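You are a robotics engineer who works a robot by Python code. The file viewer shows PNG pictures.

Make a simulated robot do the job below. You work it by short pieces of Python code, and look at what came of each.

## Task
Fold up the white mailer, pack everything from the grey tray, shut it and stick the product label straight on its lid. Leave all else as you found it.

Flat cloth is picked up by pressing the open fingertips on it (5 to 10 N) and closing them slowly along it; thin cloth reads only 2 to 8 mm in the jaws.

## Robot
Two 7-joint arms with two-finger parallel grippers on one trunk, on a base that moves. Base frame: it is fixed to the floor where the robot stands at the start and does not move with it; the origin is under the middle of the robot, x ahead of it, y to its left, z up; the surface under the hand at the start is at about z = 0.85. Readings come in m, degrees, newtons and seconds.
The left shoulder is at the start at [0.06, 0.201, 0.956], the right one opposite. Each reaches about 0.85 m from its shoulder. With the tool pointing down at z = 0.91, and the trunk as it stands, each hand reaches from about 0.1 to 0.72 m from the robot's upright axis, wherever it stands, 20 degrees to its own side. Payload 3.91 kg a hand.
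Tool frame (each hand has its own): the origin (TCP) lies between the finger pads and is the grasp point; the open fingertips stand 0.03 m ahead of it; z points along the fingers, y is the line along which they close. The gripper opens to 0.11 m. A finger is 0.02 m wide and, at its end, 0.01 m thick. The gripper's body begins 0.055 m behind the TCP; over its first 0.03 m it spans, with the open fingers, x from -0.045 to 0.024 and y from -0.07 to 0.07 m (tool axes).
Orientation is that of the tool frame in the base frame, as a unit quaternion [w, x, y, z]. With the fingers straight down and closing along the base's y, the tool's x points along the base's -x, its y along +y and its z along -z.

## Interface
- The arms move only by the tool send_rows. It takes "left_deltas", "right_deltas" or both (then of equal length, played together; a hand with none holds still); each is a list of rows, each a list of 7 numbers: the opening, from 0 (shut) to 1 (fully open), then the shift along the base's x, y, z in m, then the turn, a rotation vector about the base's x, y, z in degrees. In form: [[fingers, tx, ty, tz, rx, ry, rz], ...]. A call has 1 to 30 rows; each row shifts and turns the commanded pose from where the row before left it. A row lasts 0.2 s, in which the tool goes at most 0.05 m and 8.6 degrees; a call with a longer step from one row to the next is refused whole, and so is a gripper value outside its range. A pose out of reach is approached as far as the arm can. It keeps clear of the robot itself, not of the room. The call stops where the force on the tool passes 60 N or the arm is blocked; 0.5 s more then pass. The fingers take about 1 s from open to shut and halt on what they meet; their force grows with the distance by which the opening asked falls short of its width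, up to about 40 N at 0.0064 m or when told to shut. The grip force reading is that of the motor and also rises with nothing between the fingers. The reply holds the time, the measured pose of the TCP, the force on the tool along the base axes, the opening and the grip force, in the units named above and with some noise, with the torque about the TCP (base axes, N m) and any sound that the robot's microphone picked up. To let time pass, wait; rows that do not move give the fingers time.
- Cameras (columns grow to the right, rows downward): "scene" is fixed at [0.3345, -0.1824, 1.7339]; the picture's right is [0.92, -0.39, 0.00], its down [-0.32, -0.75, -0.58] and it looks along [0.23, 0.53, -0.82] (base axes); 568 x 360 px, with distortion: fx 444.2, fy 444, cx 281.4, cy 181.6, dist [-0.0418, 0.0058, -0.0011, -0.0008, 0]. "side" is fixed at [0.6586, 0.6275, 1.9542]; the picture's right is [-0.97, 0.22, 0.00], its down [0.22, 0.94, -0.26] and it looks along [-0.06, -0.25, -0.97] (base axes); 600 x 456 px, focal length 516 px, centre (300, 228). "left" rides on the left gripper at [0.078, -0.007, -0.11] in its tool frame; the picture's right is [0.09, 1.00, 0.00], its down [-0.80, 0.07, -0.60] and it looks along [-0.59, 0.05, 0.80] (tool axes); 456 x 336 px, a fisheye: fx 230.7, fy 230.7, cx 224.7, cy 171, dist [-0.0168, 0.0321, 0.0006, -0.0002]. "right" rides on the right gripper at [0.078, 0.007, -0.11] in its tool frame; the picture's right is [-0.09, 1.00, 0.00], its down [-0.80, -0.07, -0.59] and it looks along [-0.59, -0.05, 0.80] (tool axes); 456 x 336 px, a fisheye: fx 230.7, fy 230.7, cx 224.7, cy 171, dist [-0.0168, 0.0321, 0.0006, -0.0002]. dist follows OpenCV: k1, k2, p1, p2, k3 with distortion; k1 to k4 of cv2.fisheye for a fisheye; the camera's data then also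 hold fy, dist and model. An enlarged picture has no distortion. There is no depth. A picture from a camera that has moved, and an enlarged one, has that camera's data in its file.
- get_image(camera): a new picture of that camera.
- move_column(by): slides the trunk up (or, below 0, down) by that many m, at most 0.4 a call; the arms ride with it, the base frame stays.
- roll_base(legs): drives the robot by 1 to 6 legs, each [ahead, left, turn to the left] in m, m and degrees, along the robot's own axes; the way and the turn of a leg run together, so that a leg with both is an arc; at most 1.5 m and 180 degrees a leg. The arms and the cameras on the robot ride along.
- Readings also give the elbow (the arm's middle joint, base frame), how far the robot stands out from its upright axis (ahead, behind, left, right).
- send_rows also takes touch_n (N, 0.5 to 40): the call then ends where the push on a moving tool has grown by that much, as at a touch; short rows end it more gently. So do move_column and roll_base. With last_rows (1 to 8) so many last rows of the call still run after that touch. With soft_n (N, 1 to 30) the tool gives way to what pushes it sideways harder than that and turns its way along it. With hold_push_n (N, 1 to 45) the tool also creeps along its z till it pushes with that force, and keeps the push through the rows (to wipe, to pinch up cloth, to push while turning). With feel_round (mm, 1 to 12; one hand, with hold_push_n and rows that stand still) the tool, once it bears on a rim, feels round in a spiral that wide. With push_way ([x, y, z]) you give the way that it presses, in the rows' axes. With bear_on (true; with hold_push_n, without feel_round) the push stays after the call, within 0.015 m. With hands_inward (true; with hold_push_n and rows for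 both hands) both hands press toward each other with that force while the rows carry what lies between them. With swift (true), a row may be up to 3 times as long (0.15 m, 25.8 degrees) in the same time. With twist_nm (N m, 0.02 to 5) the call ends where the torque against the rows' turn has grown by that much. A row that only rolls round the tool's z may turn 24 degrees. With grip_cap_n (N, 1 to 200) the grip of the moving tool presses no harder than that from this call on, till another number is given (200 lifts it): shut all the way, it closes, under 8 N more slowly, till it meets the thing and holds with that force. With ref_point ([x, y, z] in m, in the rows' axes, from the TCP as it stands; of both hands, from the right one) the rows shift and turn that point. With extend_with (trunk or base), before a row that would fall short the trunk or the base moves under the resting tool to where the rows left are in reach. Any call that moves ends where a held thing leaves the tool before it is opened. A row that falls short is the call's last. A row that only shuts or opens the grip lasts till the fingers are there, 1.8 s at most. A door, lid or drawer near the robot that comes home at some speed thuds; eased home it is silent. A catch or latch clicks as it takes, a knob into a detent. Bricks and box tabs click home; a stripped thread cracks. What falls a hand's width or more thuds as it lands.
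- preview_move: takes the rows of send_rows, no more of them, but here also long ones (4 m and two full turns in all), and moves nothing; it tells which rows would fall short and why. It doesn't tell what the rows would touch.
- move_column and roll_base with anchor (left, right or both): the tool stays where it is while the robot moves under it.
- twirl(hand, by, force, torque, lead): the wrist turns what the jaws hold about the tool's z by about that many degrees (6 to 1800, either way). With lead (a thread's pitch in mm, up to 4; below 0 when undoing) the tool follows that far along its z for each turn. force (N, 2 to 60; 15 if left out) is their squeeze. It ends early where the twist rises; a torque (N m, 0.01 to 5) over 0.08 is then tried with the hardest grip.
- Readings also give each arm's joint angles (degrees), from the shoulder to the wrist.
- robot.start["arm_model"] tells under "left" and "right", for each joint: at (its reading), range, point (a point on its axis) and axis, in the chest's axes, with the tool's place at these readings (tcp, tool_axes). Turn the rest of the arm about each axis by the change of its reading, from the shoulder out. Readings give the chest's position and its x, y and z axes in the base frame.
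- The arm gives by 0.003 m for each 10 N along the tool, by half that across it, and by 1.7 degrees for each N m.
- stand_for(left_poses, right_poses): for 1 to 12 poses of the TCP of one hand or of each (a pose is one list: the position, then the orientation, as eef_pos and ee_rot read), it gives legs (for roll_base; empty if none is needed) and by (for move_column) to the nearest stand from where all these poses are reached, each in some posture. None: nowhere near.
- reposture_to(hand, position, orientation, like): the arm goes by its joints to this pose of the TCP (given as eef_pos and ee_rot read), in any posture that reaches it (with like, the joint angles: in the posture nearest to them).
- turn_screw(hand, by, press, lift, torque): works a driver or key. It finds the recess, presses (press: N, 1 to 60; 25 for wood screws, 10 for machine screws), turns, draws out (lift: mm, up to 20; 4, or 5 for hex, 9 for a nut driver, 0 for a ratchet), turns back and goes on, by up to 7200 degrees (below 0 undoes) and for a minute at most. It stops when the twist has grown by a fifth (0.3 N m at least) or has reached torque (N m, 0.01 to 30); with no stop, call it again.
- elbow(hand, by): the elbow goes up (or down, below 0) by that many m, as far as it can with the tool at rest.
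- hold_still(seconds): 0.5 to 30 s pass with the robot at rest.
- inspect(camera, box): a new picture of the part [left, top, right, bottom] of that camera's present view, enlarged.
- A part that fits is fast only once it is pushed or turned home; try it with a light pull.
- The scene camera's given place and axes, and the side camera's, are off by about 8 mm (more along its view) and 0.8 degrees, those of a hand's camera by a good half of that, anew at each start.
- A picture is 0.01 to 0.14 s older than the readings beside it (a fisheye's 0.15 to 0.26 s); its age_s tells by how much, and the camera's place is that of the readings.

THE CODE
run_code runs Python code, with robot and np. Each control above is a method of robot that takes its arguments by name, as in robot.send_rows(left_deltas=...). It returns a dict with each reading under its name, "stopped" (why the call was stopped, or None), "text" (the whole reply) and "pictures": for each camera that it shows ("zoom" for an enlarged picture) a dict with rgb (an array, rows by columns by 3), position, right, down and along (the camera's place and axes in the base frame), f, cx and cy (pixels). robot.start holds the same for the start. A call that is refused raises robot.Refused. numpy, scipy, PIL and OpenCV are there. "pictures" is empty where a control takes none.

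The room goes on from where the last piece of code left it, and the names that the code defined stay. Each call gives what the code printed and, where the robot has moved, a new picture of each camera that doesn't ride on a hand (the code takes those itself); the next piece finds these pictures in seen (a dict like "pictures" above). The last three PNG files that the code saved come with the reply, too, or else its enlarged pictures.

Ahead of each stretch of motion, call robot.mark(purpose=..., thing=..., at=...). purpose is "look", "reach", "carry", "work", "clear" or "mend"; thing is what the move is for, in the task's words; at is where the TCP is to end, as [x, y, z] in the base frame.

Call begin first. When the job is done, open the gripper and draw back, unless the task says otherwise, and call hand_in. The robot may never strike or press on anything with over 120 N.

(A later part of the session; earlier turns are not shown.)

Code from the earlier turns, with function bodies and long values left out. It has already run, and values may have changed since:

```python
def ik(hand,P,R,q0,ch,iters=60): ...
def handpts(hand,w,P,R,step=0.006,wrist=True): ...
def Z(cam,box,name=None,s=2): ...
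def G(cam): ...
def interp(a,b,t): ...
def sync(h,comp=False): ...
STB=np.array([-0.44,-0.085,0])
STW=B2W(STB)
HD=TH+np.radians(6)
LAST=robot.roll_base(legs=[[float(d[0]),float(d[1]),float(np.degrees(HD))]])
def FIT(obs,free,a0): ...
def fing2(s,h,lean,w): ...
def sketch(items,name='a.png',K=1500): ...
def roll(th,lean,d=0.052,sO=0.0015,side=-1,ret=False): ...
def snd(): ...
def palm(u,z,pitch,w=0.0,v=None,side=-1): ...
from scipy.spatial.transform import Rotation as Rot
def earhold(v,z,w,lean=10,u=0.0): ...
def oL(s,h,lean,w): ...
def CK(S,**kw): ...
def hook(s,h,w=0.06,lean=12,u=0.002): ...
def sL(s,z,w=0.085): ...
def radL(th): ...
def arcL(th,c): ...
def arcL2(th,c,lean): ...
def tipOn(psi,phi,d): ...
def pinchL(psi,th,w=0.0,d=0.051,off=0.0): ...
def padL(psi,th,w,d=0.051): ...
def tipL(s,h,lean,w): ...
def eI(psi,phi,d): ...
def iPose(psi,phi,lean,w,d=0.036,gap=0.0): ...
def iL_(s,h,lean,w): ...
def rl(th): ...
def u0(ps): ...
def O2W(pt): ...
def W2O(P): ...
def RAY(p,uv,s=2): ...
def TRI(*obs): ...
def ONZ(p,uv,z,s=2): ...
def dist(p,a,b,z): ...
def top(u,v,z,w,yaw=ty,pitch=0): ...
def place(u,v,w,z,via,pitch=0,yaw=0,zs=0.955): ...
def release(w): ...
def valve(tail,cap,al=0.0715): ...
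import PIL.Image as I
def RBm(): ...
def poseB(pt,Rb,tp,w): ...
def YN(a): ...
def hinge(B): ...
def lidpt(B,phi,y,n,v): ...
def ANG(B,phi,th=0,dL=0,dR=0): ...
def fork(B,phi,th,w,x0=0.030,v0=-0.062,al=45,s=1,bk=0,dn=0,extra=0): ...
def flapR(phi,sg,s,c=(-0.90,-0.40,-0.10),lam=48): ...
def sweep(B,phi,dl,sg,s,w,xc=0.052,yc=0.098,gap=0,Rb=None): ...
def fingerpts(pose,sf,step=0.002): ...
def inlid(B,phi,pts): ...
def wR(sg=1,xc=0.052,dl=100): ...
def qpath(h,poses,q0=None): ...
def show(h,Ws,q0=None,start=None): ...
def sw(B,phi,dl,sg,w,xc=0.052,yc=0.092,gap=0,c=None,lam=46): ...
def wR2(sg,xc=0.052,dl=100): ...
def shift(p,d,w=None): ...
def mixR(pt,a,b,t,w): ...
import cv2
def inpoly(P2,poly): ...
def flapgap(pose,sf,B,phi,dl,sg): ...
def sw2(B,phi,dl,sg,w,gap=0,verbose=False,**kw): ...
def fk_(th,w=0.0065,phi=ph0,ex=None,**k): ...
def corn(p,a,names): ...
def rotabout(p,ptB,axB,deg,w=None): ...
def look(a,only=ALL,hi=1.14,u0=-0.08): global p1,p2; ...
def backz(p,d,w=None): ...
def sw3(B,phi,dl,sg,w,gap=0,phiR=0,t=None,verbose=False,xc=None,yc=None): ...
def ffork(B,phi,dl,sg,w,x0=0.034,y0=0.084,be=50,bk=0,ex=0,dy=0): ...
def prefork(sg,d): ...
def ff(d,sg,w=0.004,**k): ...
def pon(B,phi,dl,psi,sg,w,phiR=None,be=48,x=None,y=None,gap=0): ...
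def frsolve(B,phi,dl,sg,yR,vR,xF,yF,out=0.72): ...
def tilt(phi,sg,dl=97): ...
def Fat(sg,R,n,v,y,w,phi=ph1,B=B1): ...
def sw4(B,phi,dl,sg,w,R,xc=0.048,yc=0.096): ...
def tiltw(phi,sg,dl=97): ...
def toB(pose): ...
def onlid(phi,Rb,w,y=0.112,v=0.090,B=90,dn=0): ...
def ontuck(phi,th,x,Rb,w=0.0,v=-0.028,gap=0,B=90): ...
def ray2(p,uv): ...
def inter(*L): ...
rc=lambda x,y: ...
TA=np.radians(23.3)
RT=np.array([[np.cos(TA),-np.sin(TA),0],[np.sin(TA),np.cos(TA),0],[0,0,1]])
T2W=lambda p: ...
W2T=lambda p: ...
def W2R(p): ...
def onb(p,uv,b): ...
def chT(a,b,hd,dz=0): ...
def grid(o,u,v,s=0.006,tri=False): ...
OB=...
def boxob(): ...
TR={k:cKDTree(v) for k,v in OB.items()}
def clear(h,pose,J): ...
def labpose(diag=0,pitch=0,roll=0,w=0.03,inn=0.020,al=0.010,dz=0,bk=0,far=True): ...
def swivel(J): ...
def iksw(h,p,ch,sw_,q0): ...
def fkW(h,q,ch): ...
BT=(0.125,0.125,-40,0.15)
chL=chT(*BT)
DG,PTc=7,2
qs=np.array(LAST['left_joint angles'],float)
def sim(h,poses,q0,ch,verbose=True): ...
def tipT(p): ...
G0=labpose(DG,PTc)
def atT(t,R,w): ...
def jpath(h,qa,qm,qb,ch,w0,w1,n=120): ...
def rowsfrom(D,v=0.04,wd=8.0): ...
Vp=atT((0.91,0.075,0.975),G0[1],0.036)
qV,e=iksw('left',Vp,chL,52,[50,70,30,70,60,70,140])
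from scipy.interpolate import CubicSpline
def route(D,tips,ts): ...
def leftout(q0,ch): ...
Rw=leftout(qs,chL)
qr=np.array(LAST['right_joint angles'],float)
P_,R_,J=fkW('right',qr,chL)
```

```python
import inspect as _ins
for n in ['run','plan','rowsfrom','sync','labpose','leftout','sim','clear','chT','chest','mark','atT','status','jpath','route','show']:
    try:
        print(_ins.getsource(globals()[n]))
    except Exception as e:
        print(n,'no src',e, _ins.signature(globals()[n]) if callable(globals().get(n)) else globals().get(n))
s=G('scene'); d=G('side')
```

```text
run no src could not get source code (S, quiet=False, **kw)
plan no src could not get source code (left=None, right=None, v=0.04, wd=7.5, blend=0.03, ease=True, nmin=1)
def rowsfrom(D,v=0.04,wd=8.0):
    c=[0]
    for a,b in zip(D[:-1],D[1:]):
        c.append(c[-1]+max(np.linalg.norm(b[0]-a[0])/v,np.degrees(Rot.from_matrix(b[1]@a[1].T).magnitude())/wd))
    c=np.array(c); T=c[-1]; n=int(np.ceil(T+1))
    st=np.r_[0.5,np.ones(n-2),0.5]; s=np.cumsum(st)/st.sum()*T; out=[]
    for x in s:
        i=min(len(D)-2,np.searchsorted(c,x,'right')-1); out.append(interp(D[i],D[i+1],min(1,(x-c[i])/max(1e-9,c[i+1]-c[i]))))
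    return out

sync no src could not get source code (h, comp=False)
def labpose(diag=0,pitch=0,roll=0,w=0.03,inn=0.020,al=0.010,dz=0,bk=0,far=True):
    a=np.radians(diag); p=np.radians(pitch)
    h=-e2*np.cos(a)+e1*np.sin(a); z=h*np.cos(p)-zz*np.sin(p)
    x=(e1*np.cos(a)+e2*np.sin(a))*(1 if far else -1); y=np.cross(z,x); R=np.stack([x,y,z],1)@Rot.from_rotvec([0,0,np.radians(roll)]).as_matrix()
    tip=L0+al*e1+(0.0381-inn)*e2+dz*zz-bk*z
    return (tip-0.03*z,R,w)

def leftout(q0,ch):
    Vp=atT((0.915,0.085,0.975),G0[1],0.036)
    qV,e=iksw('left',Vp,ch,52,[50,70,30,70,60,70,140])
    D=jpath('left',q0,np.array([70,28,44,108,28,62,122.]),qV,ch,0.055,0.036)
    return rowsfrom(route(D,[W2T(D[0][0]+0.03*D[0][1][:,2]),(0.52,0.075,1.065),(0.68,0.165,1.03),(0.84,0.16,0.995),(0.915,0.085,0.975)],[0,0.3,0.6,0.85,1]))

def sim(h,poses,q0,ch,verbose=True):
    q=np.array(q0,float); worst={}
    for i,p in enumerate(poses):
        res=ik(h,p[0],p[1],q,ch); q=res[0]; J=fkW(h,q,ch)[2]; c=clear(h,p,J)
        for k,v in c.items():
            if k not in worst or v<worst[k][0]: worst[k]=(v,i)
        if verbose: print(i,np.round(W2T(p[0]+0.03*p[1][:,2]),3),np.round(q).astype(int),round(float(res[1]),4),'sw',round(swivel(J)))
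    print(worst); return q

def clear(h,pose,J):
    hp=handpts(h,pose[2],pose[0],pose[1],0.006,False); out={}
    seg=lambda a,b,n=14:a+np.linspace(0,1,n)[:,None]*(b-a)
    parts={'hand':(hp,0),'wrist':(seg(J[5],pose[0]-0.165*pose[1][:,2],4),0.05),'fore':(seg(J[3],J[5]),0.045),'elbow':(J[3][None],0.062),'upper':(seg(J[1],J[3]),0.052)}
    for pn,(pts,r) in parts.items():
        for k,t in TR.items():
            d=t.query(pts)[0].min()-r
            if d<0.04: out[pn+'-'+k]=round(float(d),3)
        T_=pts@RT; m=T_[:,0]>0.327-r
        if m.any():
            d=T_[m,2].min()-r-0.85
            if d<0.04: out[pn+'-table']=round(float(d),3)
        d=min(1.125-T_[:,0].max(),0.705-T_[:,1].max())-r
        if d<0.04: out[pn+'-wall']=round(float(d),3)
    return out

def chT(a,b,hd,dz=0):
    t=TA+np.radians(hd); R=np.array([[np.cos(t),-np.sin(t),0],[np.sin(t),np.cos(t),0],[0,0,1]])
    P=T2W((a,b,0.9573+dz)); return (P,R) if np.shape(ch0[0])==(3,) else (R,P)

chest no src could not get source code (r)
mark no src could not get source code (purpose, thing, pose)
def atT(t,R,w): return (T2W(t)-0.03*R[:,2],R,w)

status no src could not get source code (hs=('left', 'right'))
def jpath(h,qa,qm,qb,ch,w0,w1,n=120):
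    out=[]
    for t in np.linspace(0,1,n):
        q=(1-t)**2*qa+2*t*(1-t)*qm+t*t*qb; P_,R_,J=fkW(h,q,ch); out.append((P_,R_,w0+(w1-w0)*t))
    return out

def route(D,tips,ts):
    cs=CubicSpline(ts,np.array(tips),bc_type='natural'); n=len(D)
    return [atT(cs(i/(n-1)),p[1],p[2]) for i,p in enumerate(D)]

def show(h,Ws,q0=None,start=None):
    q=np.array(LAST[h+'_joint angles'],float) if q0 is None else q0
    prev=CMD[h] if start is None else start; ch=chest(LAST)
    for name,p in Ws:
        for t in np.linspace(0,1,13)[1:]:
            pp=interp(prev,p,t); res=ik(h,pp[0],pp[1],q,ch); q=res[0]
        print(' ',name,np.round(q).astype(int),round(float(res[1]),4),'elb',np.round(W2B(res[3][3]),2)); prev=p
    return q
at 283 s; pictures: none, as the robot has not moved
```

```python
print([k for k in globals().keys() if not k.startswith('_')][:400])
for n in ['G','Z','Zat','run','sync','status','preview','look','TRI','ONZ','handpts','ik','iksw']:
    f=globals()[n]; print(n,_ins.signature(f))
a=robot.get_image(camera='scene'); b=robot.get_image(camera='side')
I.fromarray(a['pictures']['scene']['rgb']).resize((1136,720),I.LANCZOS).save('sc.png')
I.fromarray(b['pictures']['side']['rgb']).resize((1200,912),I.LANCZOS).save('sd.png')
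print(LAST['text'])
```

```text
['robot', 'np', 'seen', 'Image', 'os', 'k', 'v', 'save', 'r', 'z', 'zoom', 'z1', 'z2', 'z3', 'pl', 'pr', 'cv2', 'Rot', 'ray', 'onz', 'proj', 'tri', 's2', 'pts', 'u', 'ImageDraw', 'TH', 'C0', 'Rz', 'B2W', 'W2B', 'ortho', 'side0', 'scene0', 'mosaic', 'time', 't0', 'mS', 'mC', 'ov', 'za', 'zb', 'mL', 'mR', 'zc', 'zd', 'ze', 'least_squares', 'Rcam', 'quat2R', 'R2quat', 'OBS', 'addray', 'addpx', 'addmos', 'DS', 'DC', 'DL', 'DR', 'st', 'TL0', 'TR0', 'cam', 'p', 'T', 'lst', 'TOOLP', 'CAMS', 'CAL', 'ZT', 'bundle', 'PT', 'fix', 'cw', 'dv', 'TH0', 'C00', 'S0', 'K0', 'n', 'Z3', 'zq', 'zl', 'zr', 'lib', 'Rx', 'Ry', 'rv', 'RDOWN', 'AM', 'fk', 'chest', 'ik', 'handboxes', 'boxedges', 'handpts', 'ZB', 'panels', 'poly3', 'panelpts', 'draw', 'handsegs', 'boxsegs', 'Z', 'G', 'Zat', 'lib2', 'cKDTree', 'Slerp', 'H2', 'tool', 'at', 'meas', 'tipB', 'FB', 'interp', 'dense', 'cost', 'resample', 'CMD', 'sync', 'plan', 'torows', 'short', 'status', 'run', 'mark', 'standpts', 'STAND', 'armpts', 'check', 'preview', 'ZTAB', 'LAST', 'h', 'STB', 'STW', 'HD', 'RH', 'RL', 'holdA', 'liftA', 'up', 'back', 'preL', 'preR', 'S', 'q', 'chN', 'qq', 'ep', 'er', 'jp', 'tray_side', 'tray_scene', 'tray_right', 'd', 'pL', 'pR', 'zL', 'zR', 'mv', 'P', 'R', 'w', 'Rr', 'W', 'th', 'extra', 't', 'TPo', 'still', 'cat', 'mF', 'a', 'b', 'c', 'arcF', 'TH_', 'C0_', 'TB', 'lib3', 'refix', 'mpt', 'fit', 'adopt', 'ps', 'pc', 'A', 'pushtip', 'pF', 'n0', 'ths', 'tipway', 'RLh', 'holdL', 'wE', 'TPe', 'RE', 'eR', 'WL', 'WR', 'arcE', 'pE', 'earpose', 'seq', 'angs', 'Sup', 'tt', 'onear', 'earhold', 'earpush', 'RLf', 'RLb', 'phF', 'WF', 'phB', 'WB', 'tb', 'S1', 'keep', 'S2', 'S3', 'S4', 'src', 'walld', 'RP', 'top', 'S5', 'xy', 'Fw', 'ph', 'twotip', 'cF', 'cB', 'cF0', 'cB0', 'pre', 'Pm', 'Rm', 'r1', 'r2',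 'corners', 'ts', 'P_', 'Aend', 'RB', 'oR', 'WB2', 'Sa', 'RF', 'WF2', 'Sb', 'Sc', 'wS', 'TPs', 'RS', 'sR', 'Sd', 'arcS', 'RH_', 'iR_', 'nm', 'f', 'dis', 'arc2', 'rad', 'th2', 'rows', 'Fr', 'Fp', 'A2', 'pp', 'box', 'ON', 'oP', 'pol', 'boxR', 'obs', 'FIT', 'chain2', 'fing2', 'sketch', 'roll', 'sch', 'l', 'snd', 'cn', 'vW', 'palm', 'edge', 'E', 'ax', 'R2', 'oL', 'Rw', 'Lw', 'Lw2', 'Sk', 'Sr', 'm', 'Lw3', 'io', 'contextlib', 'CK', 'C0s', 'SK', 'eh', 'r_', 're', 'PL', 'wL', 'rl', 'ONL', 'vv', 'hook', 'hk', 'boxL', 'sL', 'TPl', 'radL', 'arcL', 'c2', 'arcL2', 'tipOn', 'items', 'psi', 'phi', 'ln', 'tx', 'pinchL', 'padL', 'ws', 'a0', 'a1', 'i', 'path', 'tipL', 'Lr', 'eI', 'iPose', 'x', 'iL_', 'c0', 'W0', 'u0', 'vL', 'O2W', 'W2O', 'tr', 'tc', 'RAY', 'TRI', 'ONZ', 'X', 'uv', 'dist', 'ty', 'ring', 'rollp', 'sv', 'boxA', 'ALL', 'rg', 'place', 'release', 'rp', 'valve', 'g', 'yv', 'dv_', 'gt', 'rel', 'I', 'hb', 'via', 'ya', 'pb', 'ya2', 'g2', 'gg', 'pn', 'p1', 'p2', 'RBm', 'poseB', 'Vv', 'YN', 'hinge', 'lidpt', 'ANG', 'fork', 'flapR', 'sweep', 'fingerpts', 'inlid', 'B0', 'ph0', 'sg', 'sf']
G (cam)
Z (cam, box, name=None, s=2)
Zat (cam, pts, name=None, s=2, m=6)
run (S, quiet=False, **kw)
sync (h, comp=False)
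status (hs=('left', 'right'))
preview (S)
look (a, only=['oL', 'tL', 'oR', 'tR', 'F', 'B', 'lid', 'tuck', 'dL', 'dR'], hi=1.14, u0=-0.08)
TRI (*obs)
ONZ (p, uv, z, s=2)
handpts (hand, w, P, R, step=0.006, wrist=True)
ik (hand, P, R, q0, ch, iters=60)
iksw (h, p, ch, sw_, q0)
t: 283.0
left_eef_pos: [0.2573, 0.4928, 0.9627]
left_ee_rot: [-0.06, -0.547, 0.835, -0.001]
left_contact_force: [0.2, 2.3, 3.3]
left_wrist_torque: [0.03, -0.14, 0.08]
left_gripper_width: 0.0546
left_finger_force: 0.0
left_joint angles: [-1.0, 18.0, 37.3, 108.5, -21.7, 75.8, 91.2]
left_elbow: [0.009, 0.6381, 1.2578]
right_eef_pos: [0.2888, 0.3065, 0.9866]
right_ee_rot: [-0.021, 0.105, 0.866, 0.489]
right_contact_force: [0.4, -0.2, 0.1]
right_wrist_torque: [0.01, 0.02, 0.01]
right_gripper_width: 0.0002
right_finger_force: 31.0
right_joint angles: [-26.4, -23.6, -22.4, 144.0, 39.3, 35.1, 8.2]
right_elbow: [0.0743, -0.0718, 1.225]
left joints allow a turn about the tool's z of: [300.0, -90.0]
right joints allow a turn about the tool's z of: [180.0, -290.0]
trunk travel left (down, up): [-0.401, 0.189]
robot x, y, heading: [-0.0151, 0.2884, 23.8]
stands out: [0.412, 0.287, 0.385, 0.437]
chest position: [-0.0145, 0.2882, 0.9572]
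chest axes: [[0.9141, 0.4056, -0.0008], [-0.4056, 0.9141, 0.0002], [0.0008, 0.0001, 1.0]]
at 283 s; pictures: sc.png, sd.png
```

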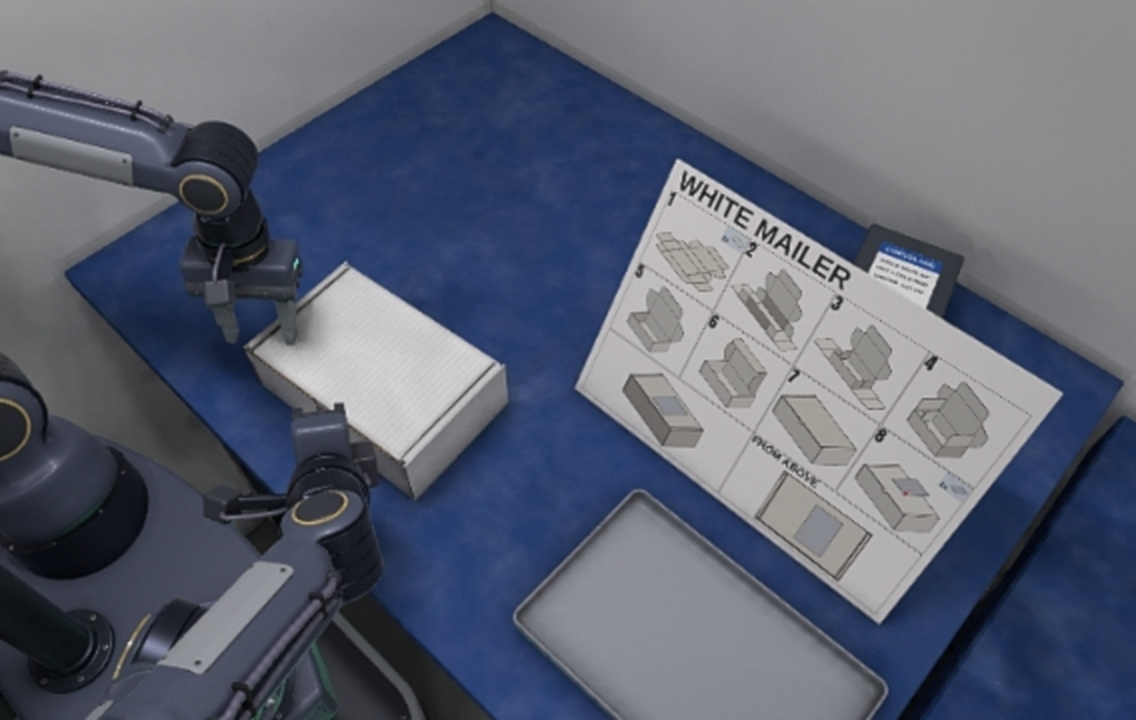

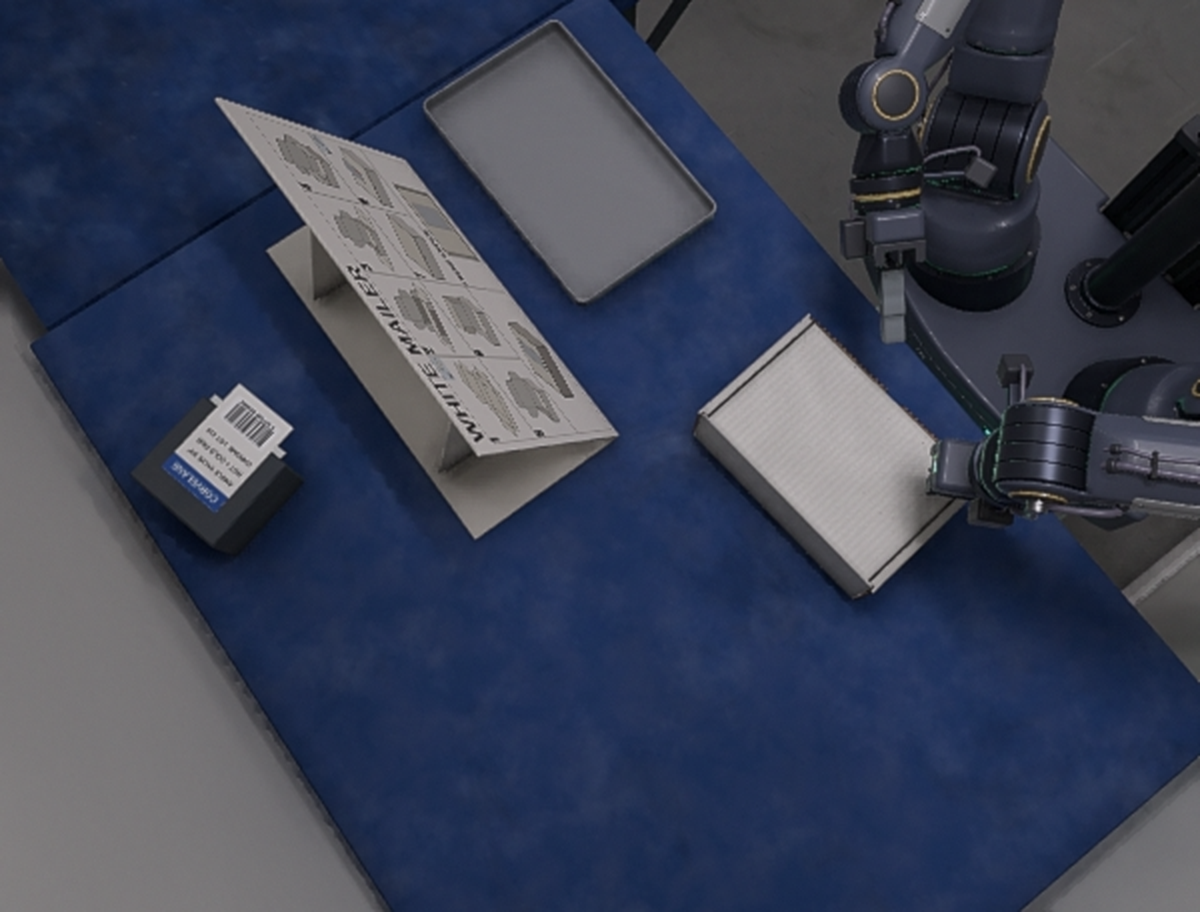

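```python
z1=robot.inspect(camera='scene',box=[365,205,495,300])
z2=robot.inspect(camera='side',box=[55,180,165,285])
z3=robot.inspect(camera='scene',box=[415,100,495,165])
for zq,n in ((z1,'a'),(z2,'b'),(z3,'c')):
    im=I.fromarray(zq['pictures']['zoom']['rgb']); im=im.resize((im.width*2,im.height*2),I.LANCZOS); im.save(n+'.png')
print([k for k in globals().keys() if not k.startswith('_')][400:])
```

```text
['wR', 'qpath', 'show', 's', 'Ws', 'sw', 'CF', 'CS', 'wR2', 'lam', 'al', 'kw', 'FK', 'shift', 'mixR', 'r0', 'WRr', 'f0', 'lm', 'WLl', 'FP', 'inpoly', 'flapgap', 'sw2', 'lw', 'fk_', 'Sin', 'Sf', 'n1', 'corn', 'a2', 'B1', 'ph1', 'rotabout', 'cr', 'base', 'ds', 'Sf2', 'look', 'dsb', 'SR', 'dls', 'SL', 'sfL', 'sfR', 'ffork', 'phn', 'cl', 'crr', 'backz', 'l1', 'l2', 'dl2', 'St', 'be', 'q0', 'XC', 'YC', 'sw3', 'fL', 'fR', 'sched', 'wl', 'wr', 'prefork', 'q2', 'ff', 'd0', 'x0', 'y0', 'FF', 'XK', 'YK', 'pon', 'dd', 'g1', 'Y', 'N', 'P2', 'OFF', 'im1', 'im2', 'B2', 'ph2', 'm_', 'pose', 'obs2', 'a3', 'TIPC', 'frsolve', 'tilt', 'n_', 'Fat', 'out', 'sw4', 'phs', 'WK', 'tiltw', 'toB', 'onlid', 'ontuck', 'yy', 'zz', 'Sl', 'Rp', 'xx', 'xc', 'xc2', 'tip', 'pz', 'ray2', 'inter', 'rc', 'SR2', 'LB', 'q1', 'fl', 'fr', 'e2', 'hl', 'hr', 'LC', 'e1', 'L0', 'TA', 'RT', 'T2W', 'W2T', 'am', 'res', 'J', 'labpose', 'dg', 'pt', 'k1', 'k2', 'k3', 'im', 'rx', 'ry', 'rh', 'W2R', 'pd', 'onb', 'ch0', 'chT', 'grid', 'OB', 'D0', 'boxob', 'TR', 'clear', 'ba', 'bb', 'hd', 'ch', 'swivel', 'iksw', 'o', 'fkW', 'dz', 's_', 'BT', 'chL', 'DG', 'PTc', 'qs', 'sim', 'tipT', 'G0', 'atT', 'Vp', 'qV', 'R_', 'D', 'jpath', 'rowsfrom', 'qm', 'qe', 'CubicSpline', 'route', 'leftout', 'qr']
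at 283 s; pictures: a.png, b.png, c.png
```

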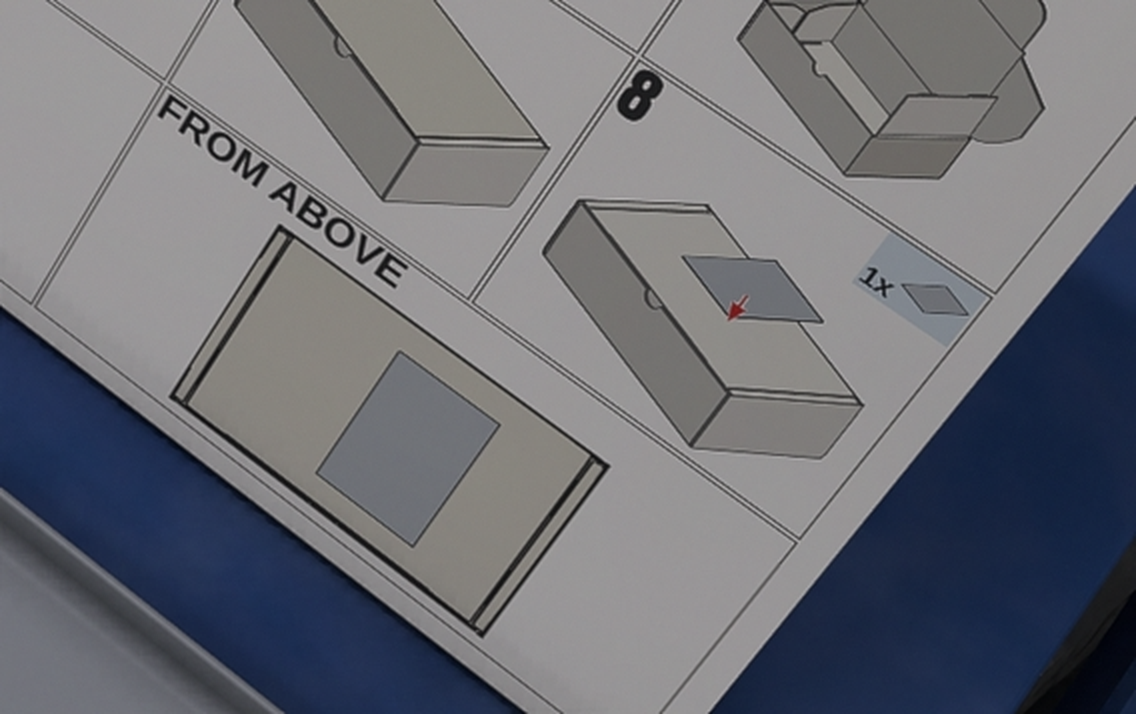

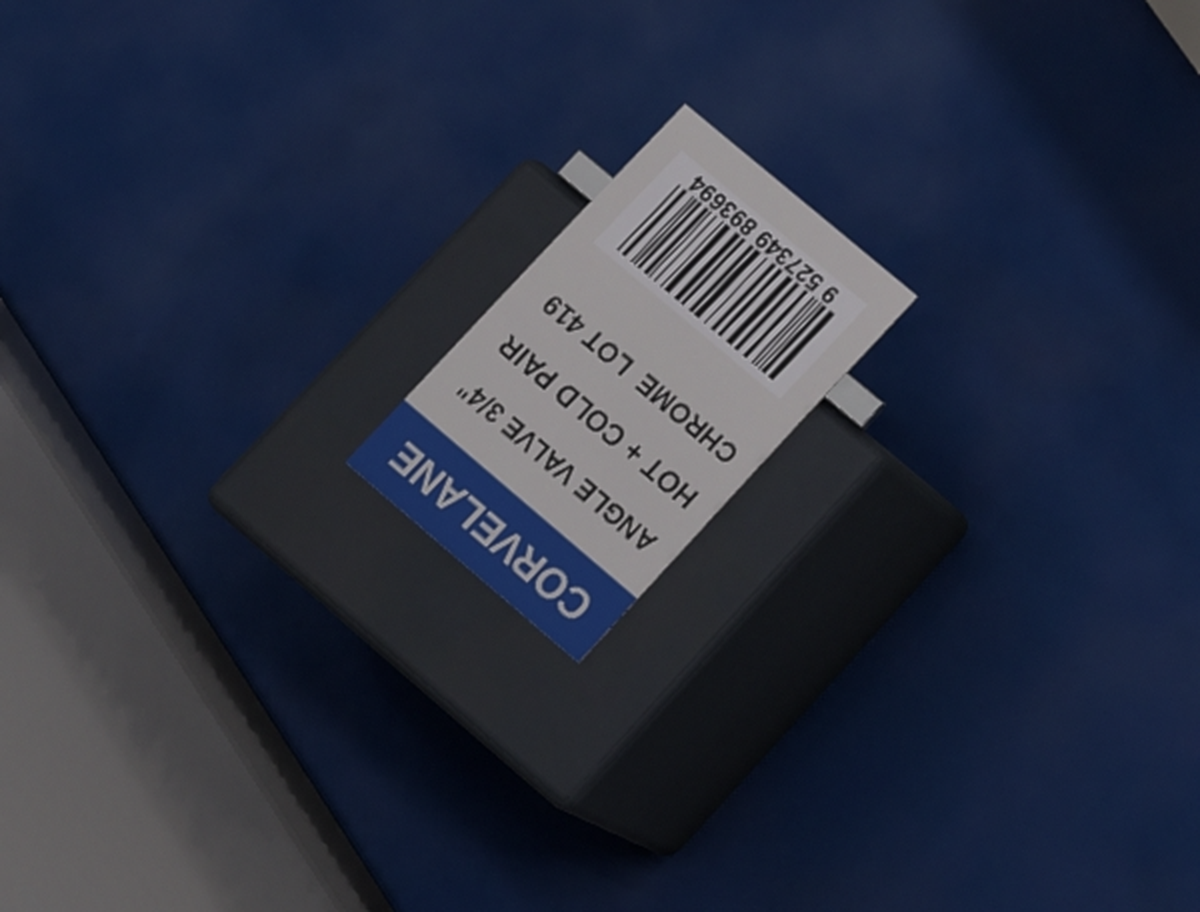

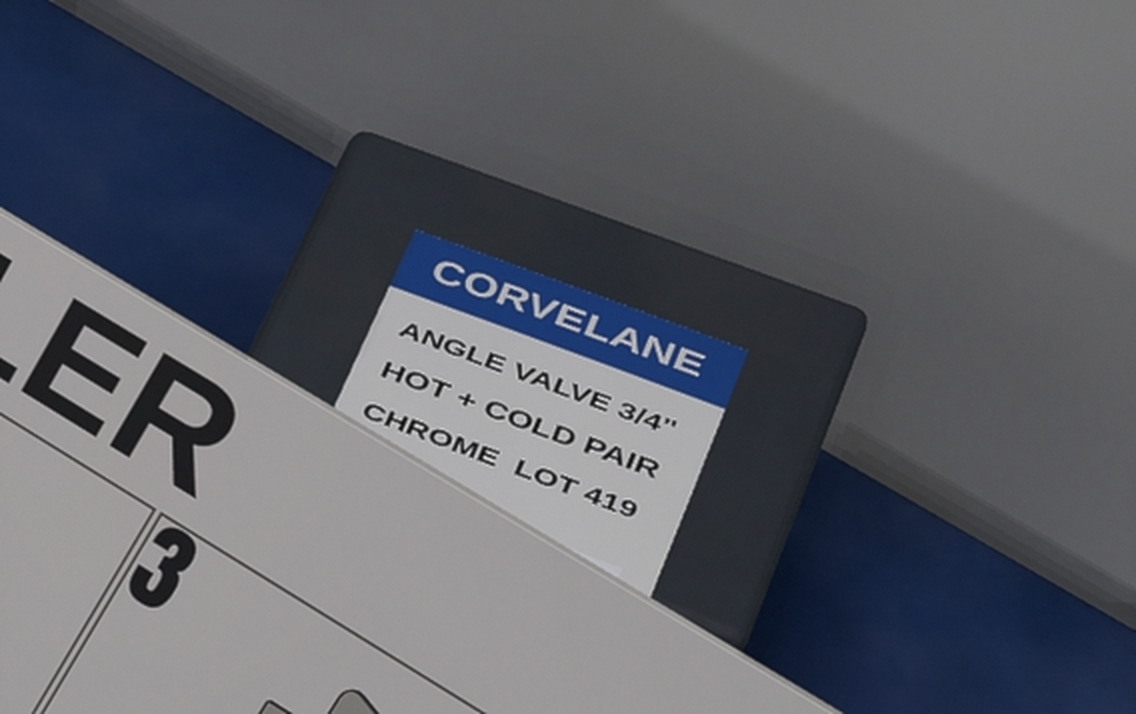

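```python
srcp=np.float32([[283,228],[609,466],[483,636],[171,396]]); dst=np.float32([[0.081,0.125],[0.081,-0.125],[-0.081,-0.125],[-0.081,0.125]])
Hm=cv2.getPerspectiveTransform(srcp,dst)
lab=cv2.perspectiveTransform(np.float32([[[399,351],[500,425],[413,546],[317,472]]]),Hm)[0]
print(np.round(lab,4),lab.mean(0))
print(BT, TA, chL)
print(np.round(W2T(np.r_[LAST['robot x, y, heading'][:2],0]),4))
q0=np.array(LAST['left_joint angles'],float)
rows=leftout(q0,chL)
print(len(rows))
qe=sim('left',rows,q0,chL)
qR=np.array(LAST['right_joint angles'],float); P_,R_,J=fkW('right',qR,chL); print('right tcp',np.round(W2T(P_),3),'elbow',np.round(W2T(J[3]),3))
print(clear('right',(P_,R_,0),J))
```

```text
[[ 0.0572  0.0195]
 [ 0.0574 -0.0578]
 [-0.0583 -0.0579]
 [-0.0578  0.0183]] [-0.0004 -0.0195]
(0.125, 0.125, -40, 0.15) 0.4066617157146788 (array([0.0654, 0.1642, 1.1073]), array([[ 0.9578,  0.2874,  0.    ],
       [-0.2874,  0.9578,  0.    ],
       [ 0.    ,  0.    ,  1.    ]]))
[0.1002 0.2709 0.    ]
26
0 [ 0.427 -0.022  1.082] [  1  17  37 108 -20  76  91] 0.0 sw 32
1 [ 0.436 -0.012  1.081] [  5  16  35 108 -15  76  91] 0.0 sw 32
2 [ 0.445 -0.001  1.079] [  9  15  33 108 -11  76  90] 0.0 sw 31
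3 [0.454 0.01  1.078] [ 13  14  31 108  -7  76  89] 0.0 sw 31
4 [0.464 0.021 1.076] [ 17  13  29 108  -3  77  89] 0.0 sw 30
5 [0.474 0.032 1.074] [ 21  13  27 108   0  77  88] 0.0 sw 29
6 [0.485 0.043 1.072] [ 24  13  24 108   4  78  88] 0.0 sw 28
7 [0.497 0.055 1.07 ] [ 28  13  22 107   7  79  87] 0.0 sw 27
8 [0.51  0.067 1.067] [ 32  13  20 107  10  80  87] 0.0 sw 26
9 [0.525 0.079 1.064] [ 35  14  17 106  13  81  87] 0.0 sw 24
10 [0.541 0.091 1.061] [ 39  15  15 104  16  83  87] 0.0 sw 23
11 [0.558 0.104 1.057] [ 42  17  12 102  19  84  87] 0.0 sw 21
12 [0.577 0.117 1.053] [ 45  19  10 100  23  86  88] 0.0 sw 20
13 [0.597 0.129 1.048] [48 22  8 97 26 88 90] 0.0 sw 18
14 [0.62  0.141 1.043] [51 25  7 94 30 89 92] 0.0 sw 17
15 [0.644 0.152 1.038] [53 28  5 90 34 91 95] 0.0 sw 16
16 [0.669 0.162 1.032] [56 31  4 86 38 92 99] 0.0 sw 14
17 [0.697 0.17  1.026] [ 57  35   4  82  42  93 103] 0.0 sw 14
18 [0.727 0.176 1.02 ] [ 59  39   3  78  47  93 107] 0.0 sw 13
19 [0.757 0.179 1.014] [ 60  42   3  74  52  93 113] 0.0 sw 13
20 [0.789 0.178 1.007] [ 60  46   4  70  57  91 118] 0.0 sw 13
21 [0.82 0.17 1.  ] [ 60  49   4  68  62  88 123] 0.0 sw 14
22 [0.849 0.154 0.993] [ 59  51   5  66  67  83 127] 0.0 sw 15
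23 [0.877 0.129 0.985] [ 57  54   7  66  73  76 130] 0.0 sw 18
24 [0.903 0.1   0.978] [ 54  56   9  66  79  70 132] 0.0 sw 20
25 [0.915 0.085 0.975] [ 53  58  10  65  81  66 132] 0.0 sw 22
{}
right tcp [ 0.272 -0.138  1.136] elbow [-0.158 -0.115  1.377]
{}
at 283 s; pictures: none, as the robot has not moved
```

```python
sp=robot.start['pictures']; print(sp.keys()); print(robot.start['text'][:1500])
ims=[I.fromarray(sp[c]['rgb']) for c in sp if c in('left','right')]
pl_=G('left'); pr_=G('right')
ims+= [I.fromarray(pl_['rgb']),I.fromarray(pr_['rgb'])]
W_=I.new('RGB',(456*2,336*2))
for i,m in enumerate(ims): W_.paste(m,((i%2)*456,(i//2)*336))
W_.resize((1368,1008),I.LANCZOS).save('a.png')
I.fromarray(sp['side']['rgb']).resize((1200,912),I.LANCZOS).save('b.png')
z2=robot.inspect(camera='side',box=[230,0,430,152])
im=I.fromarray(np.clip(z2['pictures']['zoom']['rgb'].astype(float)*1.8,0,255).astype(np.uint8)); im.resize((1200,912),I.LANCZOS).save('c.png')
print({k:(v.shape, np.round((v@RT).min(0),3), np.round((v@RT).max(0),3)) for k,v in OB.items()})
```

```text
dict_keys(['scene', 'right', 'left', 'side'])
t: 0.0
left_eef_pos: [0.2846, 0.3422, 1.1222]
left_ee_rot: [-0.002, 0.0, 1.0, -0.001]
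left_contact_force: [0.7, 0.4, 0.5]
left_wrist_torque: [0.01, 0.01, -0.02]
left_gripper_width: 0.1098
left_finger_force: 0.0
left_joint angles: [2.6, -13.6, 1.1, 90.8, -20.2, 101.6, -5.8]
left_elbow: [-0.0181, 0.3124, 1.2646]
right_eef_pos: [0.3734, 0.0536, 1.1297]
right_ee_rot: [-0.001, 0.0, 1.0, 0.0]
right_contact_force: [0.3, -0.5, -0.2]
right_wrist_torque: [0.02, -0.03, -0.01]
right_gripper_width: 0.1098
right_finger_force: 0.1
right_joint angles: [-51.9, 30.6, -3.7, 63.5, -11.4, 100.9, 47.7]
right_elbow: [0.1666, -0.175, 1.2745]
trunk travel left (down, up): [-0.4, 0.19]
robot x, y, heading: [0.0004, 0.0028, -0.0]
stands out: [0.426, 0.287, 0.413, 0.298]
chest position: [-0.0001, 0.0017, 0.9562]
chest axes: [[1.0, 0.0, -0.001], [0.0, 1.0, -0.0009], [0.001, 0.0009, 1.0]]
{'sheet': ((3621, 3), array([ 0.657, -0.341,  0.85 ]), array([0.81 , 0.079, 1.112])), 'foot': ((2343, 3), array([ 0.657, -0.341,  0.854]), array([0.849, 0.079, 0.854])), 'gusset': ((2762, 3), array([ 0.657, -0.007,  0.853]), array([ 0.837, -0.001,  1.056])), 'disp': ((2395, 3), array([ 0.953, -0.195,  0.85 ]), array([ 1.094, -0.057,  0.925])), 'box': ((6951, 3), array([0.406, 0.11 , 0.852]), array([0.588, 0.372, 0.932]))}
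at 283 s; pictures: a.png, b.png, c.png
```

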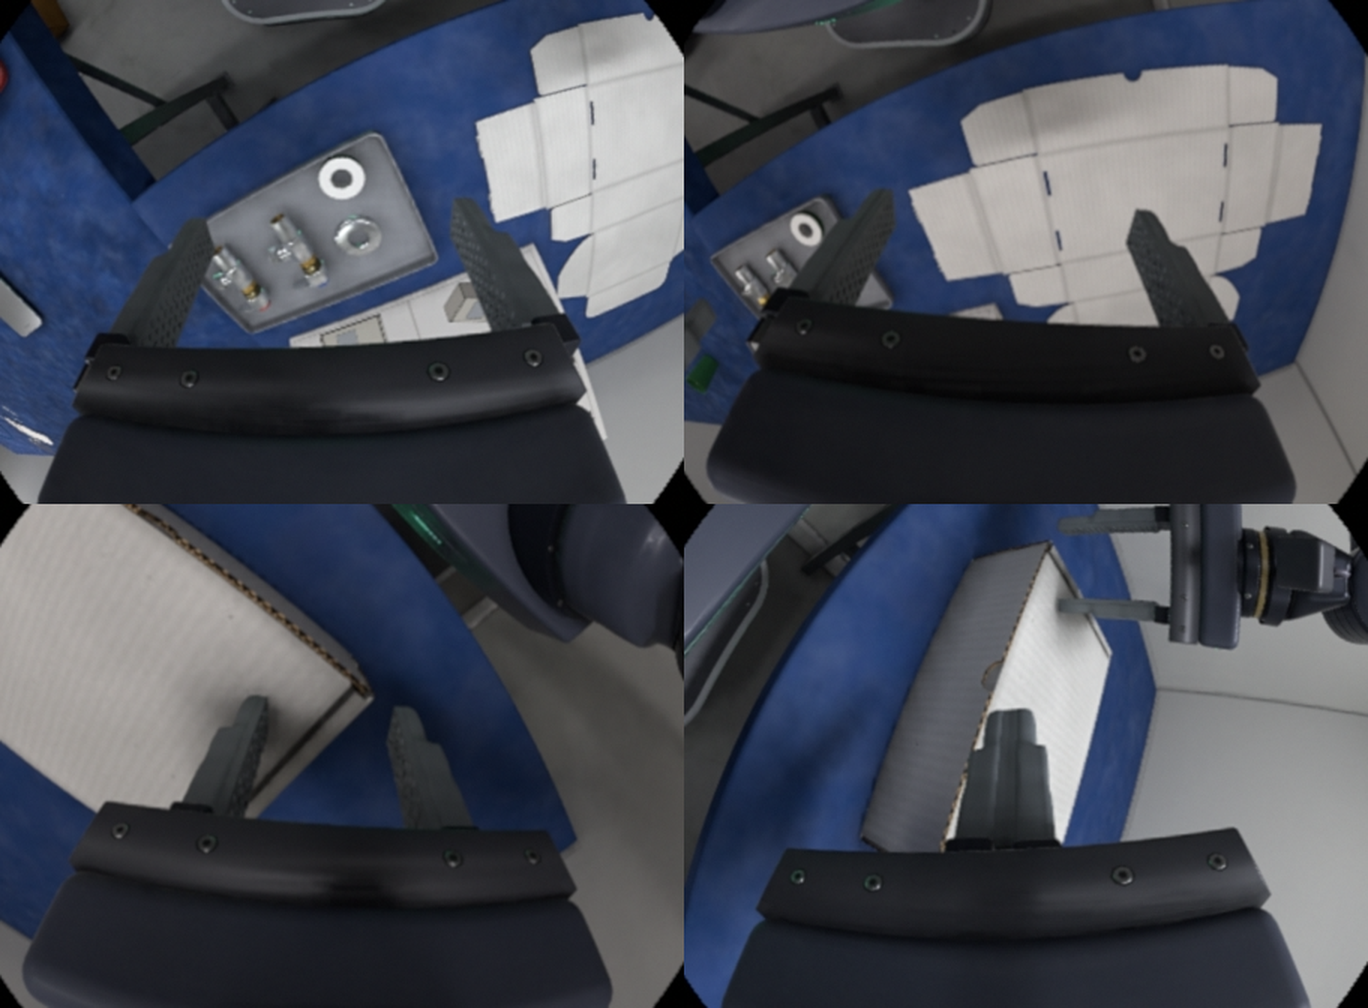

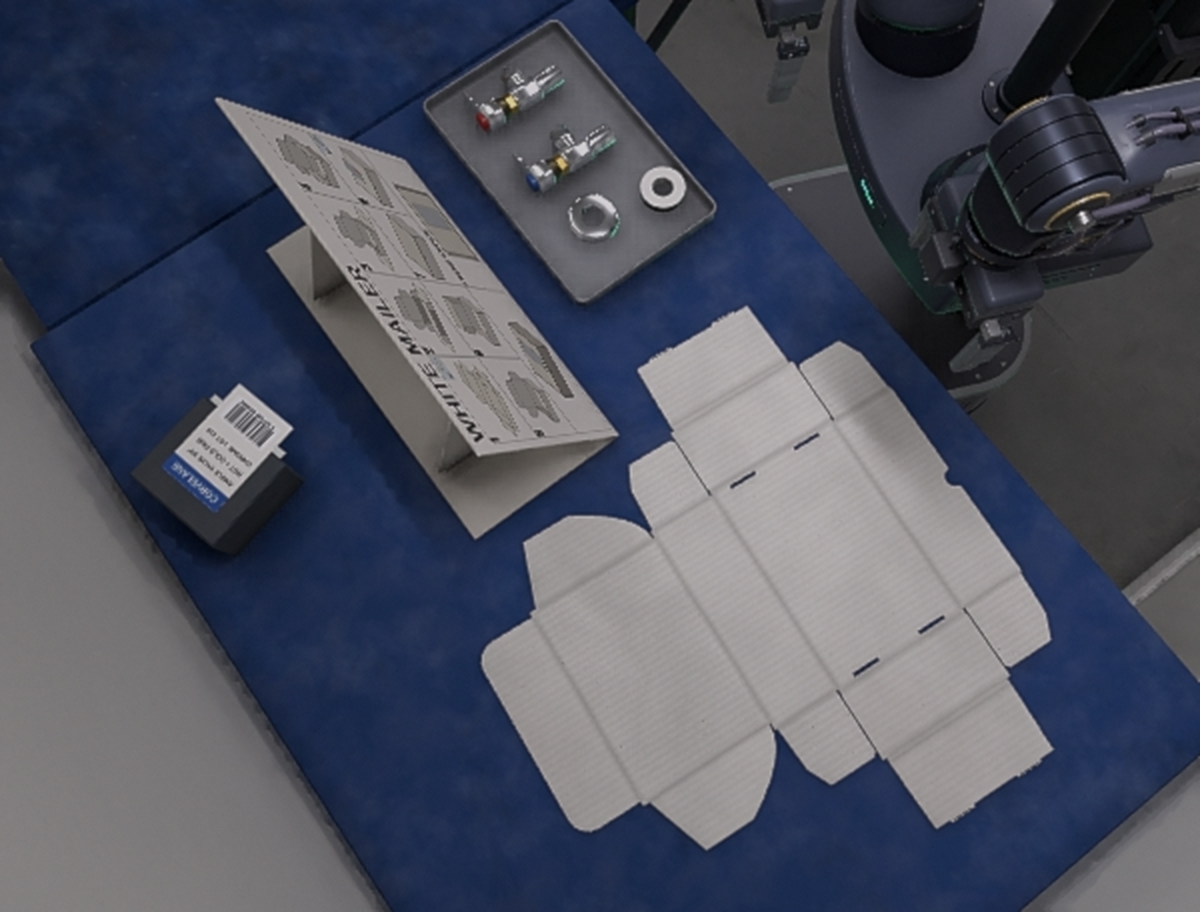

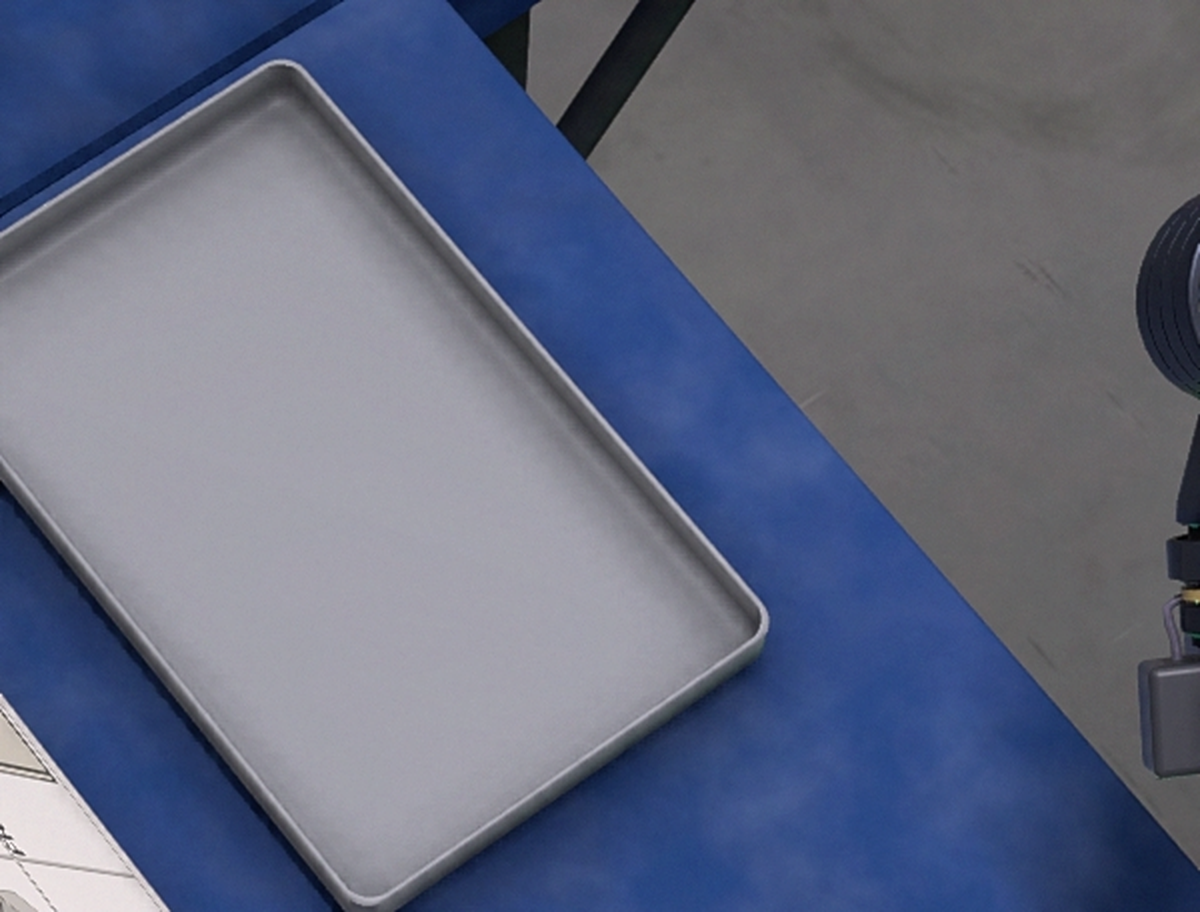

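```python
Pl=np.array(LAST['left_eef_pos'])
robot.mark(purpose='clear',thing='white mailer',at=[float(x) for x in Pl+[0,0,0.15]])
r=robot.move_column(by=0.15); LAST=r; print(r['text'])
sync('left'); sync('right')
look(ANG(90,90,90,88,88),only=['lid','F'],hi=0.95)
```

```text
t: 285.4
left_eef_pos: [0.2571, 0.4927, 1.1113]
left_ee_rot: [-0.062, -0.546, 0.835, -0.001]
left_contact_force: [-0.2, -0.1, -0.6]
left_wrist_torque: [0.02, 0.0, 0.02]
left_gripper_width: 0.0546
left_finger_force: 0.1
left_joint angles: [-0.2, 18.2, 38.2, 108.6, -21.8, 76.2, 91.4]
left_elbow: [0.0094, 0.6397, 1.4074]
right_eef_pos: [0.2884, 0.3052, 1.1364]
right_ee_rot: [-0.021, 0.105, 0.866, 0.488]
right_contact_force: [-0.7, -0.5, 0.6]
right_wrist_torque: [0.0, -0.03, 0.0]
right_gripper_width: 0.0002
right_finger_force: 31.4
right_joint angles: [-27.1, -24.0, -22.8, 143.9, 38.2, 35.1, 9.3]
right_elbow: [0.076, -0.0729, 1.3737]
trunk travel left (down, up): [-0.551, 0.039]
robot x, y, heading: [-0.0151, 0.2884, 23.8]
stands out: [0.412, 0.287, 0.386, 0.44]
chest position: [-0.0135, 0.2867, 1.1062]
chest axes: [[0.9141, 0.4055, -0.0007], [-0.4055, 0.9141, 0.0003], [0.0008, 0.0, 1.0]]
at 285 s; pictures: scene, side, z1.png, z2.png
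```

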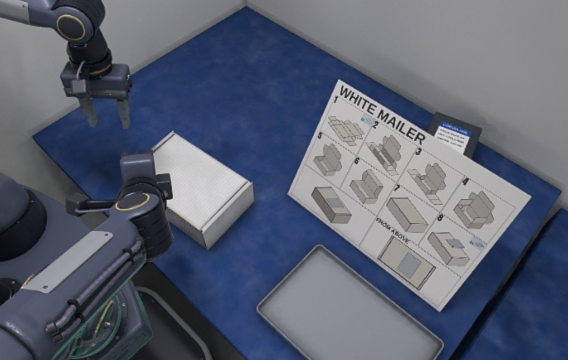

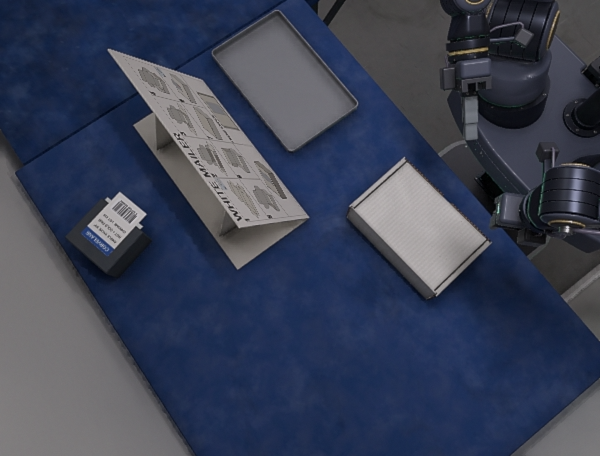

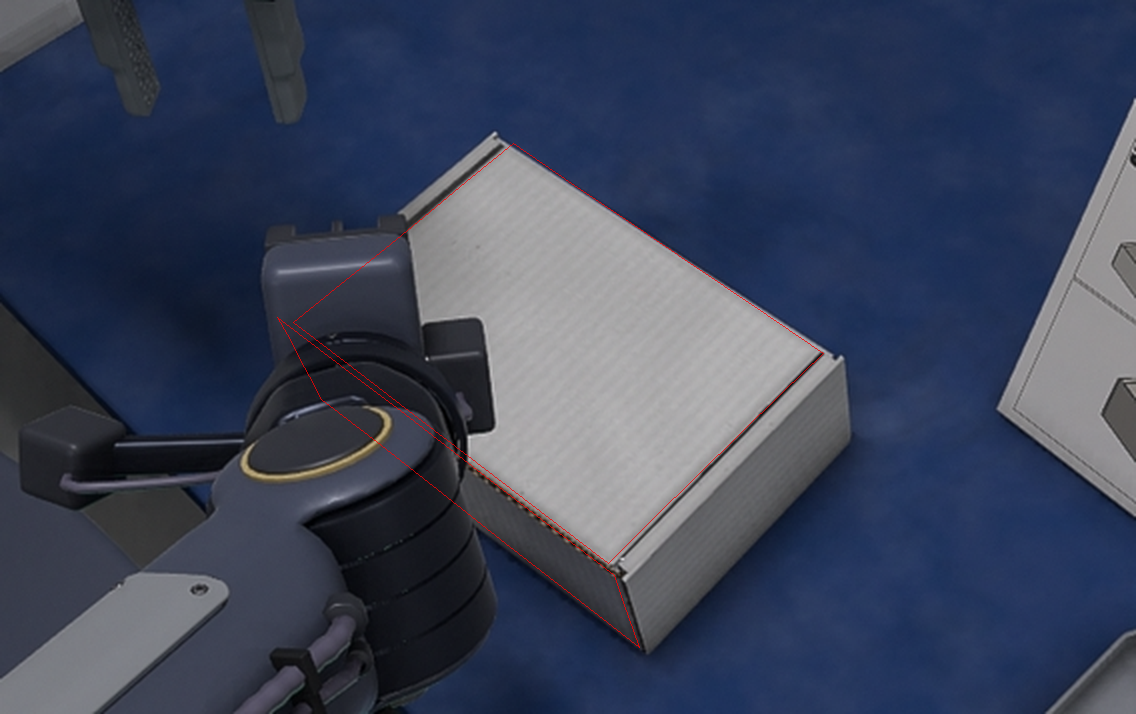

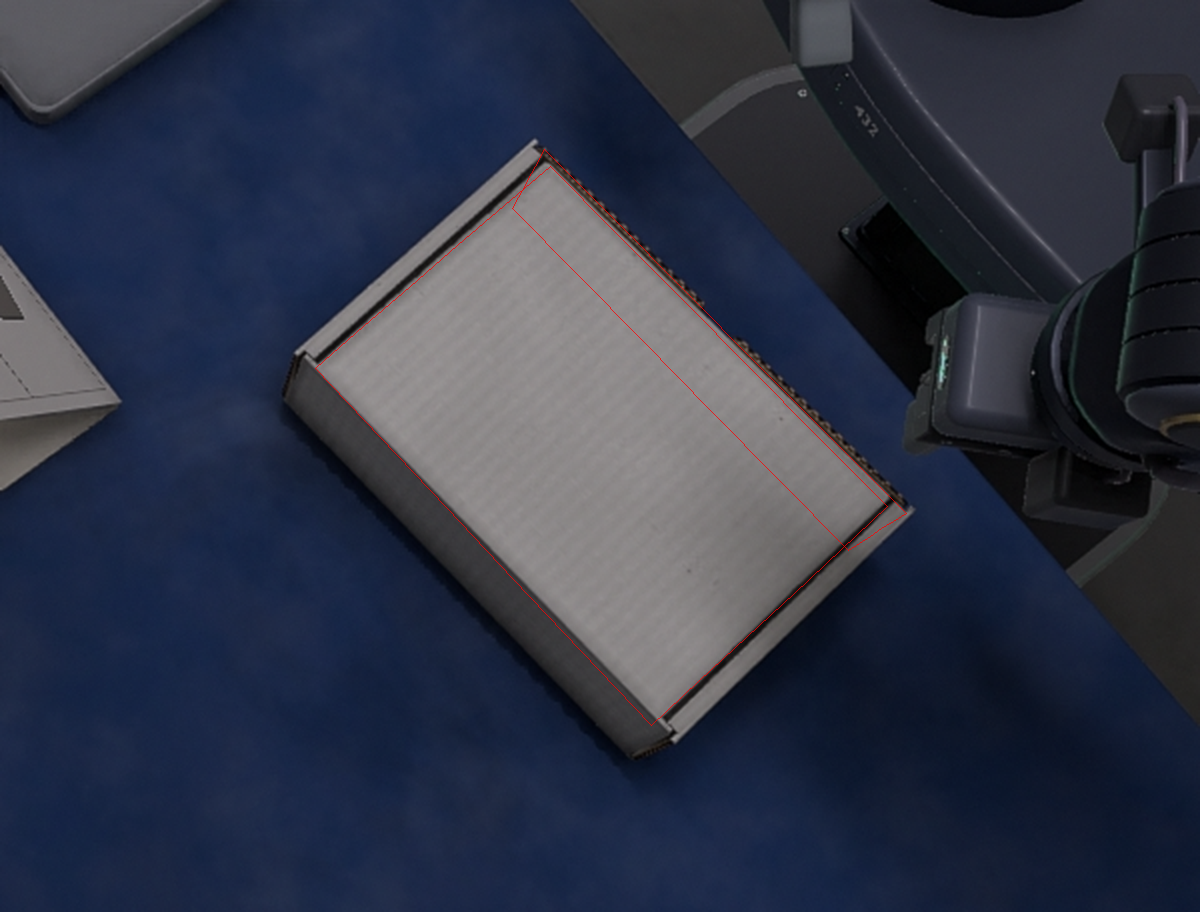

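```python
pA=Z('scene',[0,160,260,360],'a.png')
im=I.open('a.png'); I.fromarray(np.clip(np.array(im).astype(float)*1.7,0,255).astype(np.uint8)).save('a.png')
pB=Z('side',[380,0,600,280],'b.png')
im=I.open('b.png'); I.fromarray(np.clip(np.array(im).astype(float)*1.9,0,255).astype(np.uint8)).save('b.png')
pr_=G('right'); pl_=G('left')
W_=I.new('RGB',(456*2,336)); W_.paste(I.fromarray(pl_['rgb']),(0,0)); W_.paste(I.fromarray(pr_['rgb']),(456,0))
I.fromarray(np.clip(np.array(W_.resize((1596,588),I.LANCZOS)).astype(float)*1.5,0,255).astype(np.uint8)).save('c.png')
print(STB,STW,HD)
```

```text
[-0.44  -0.085  0.   ] [-0.0157  0.2918  0.    ] 0.42069210174572513
at 285 s; pictures: a.png, b.png, c.png
```

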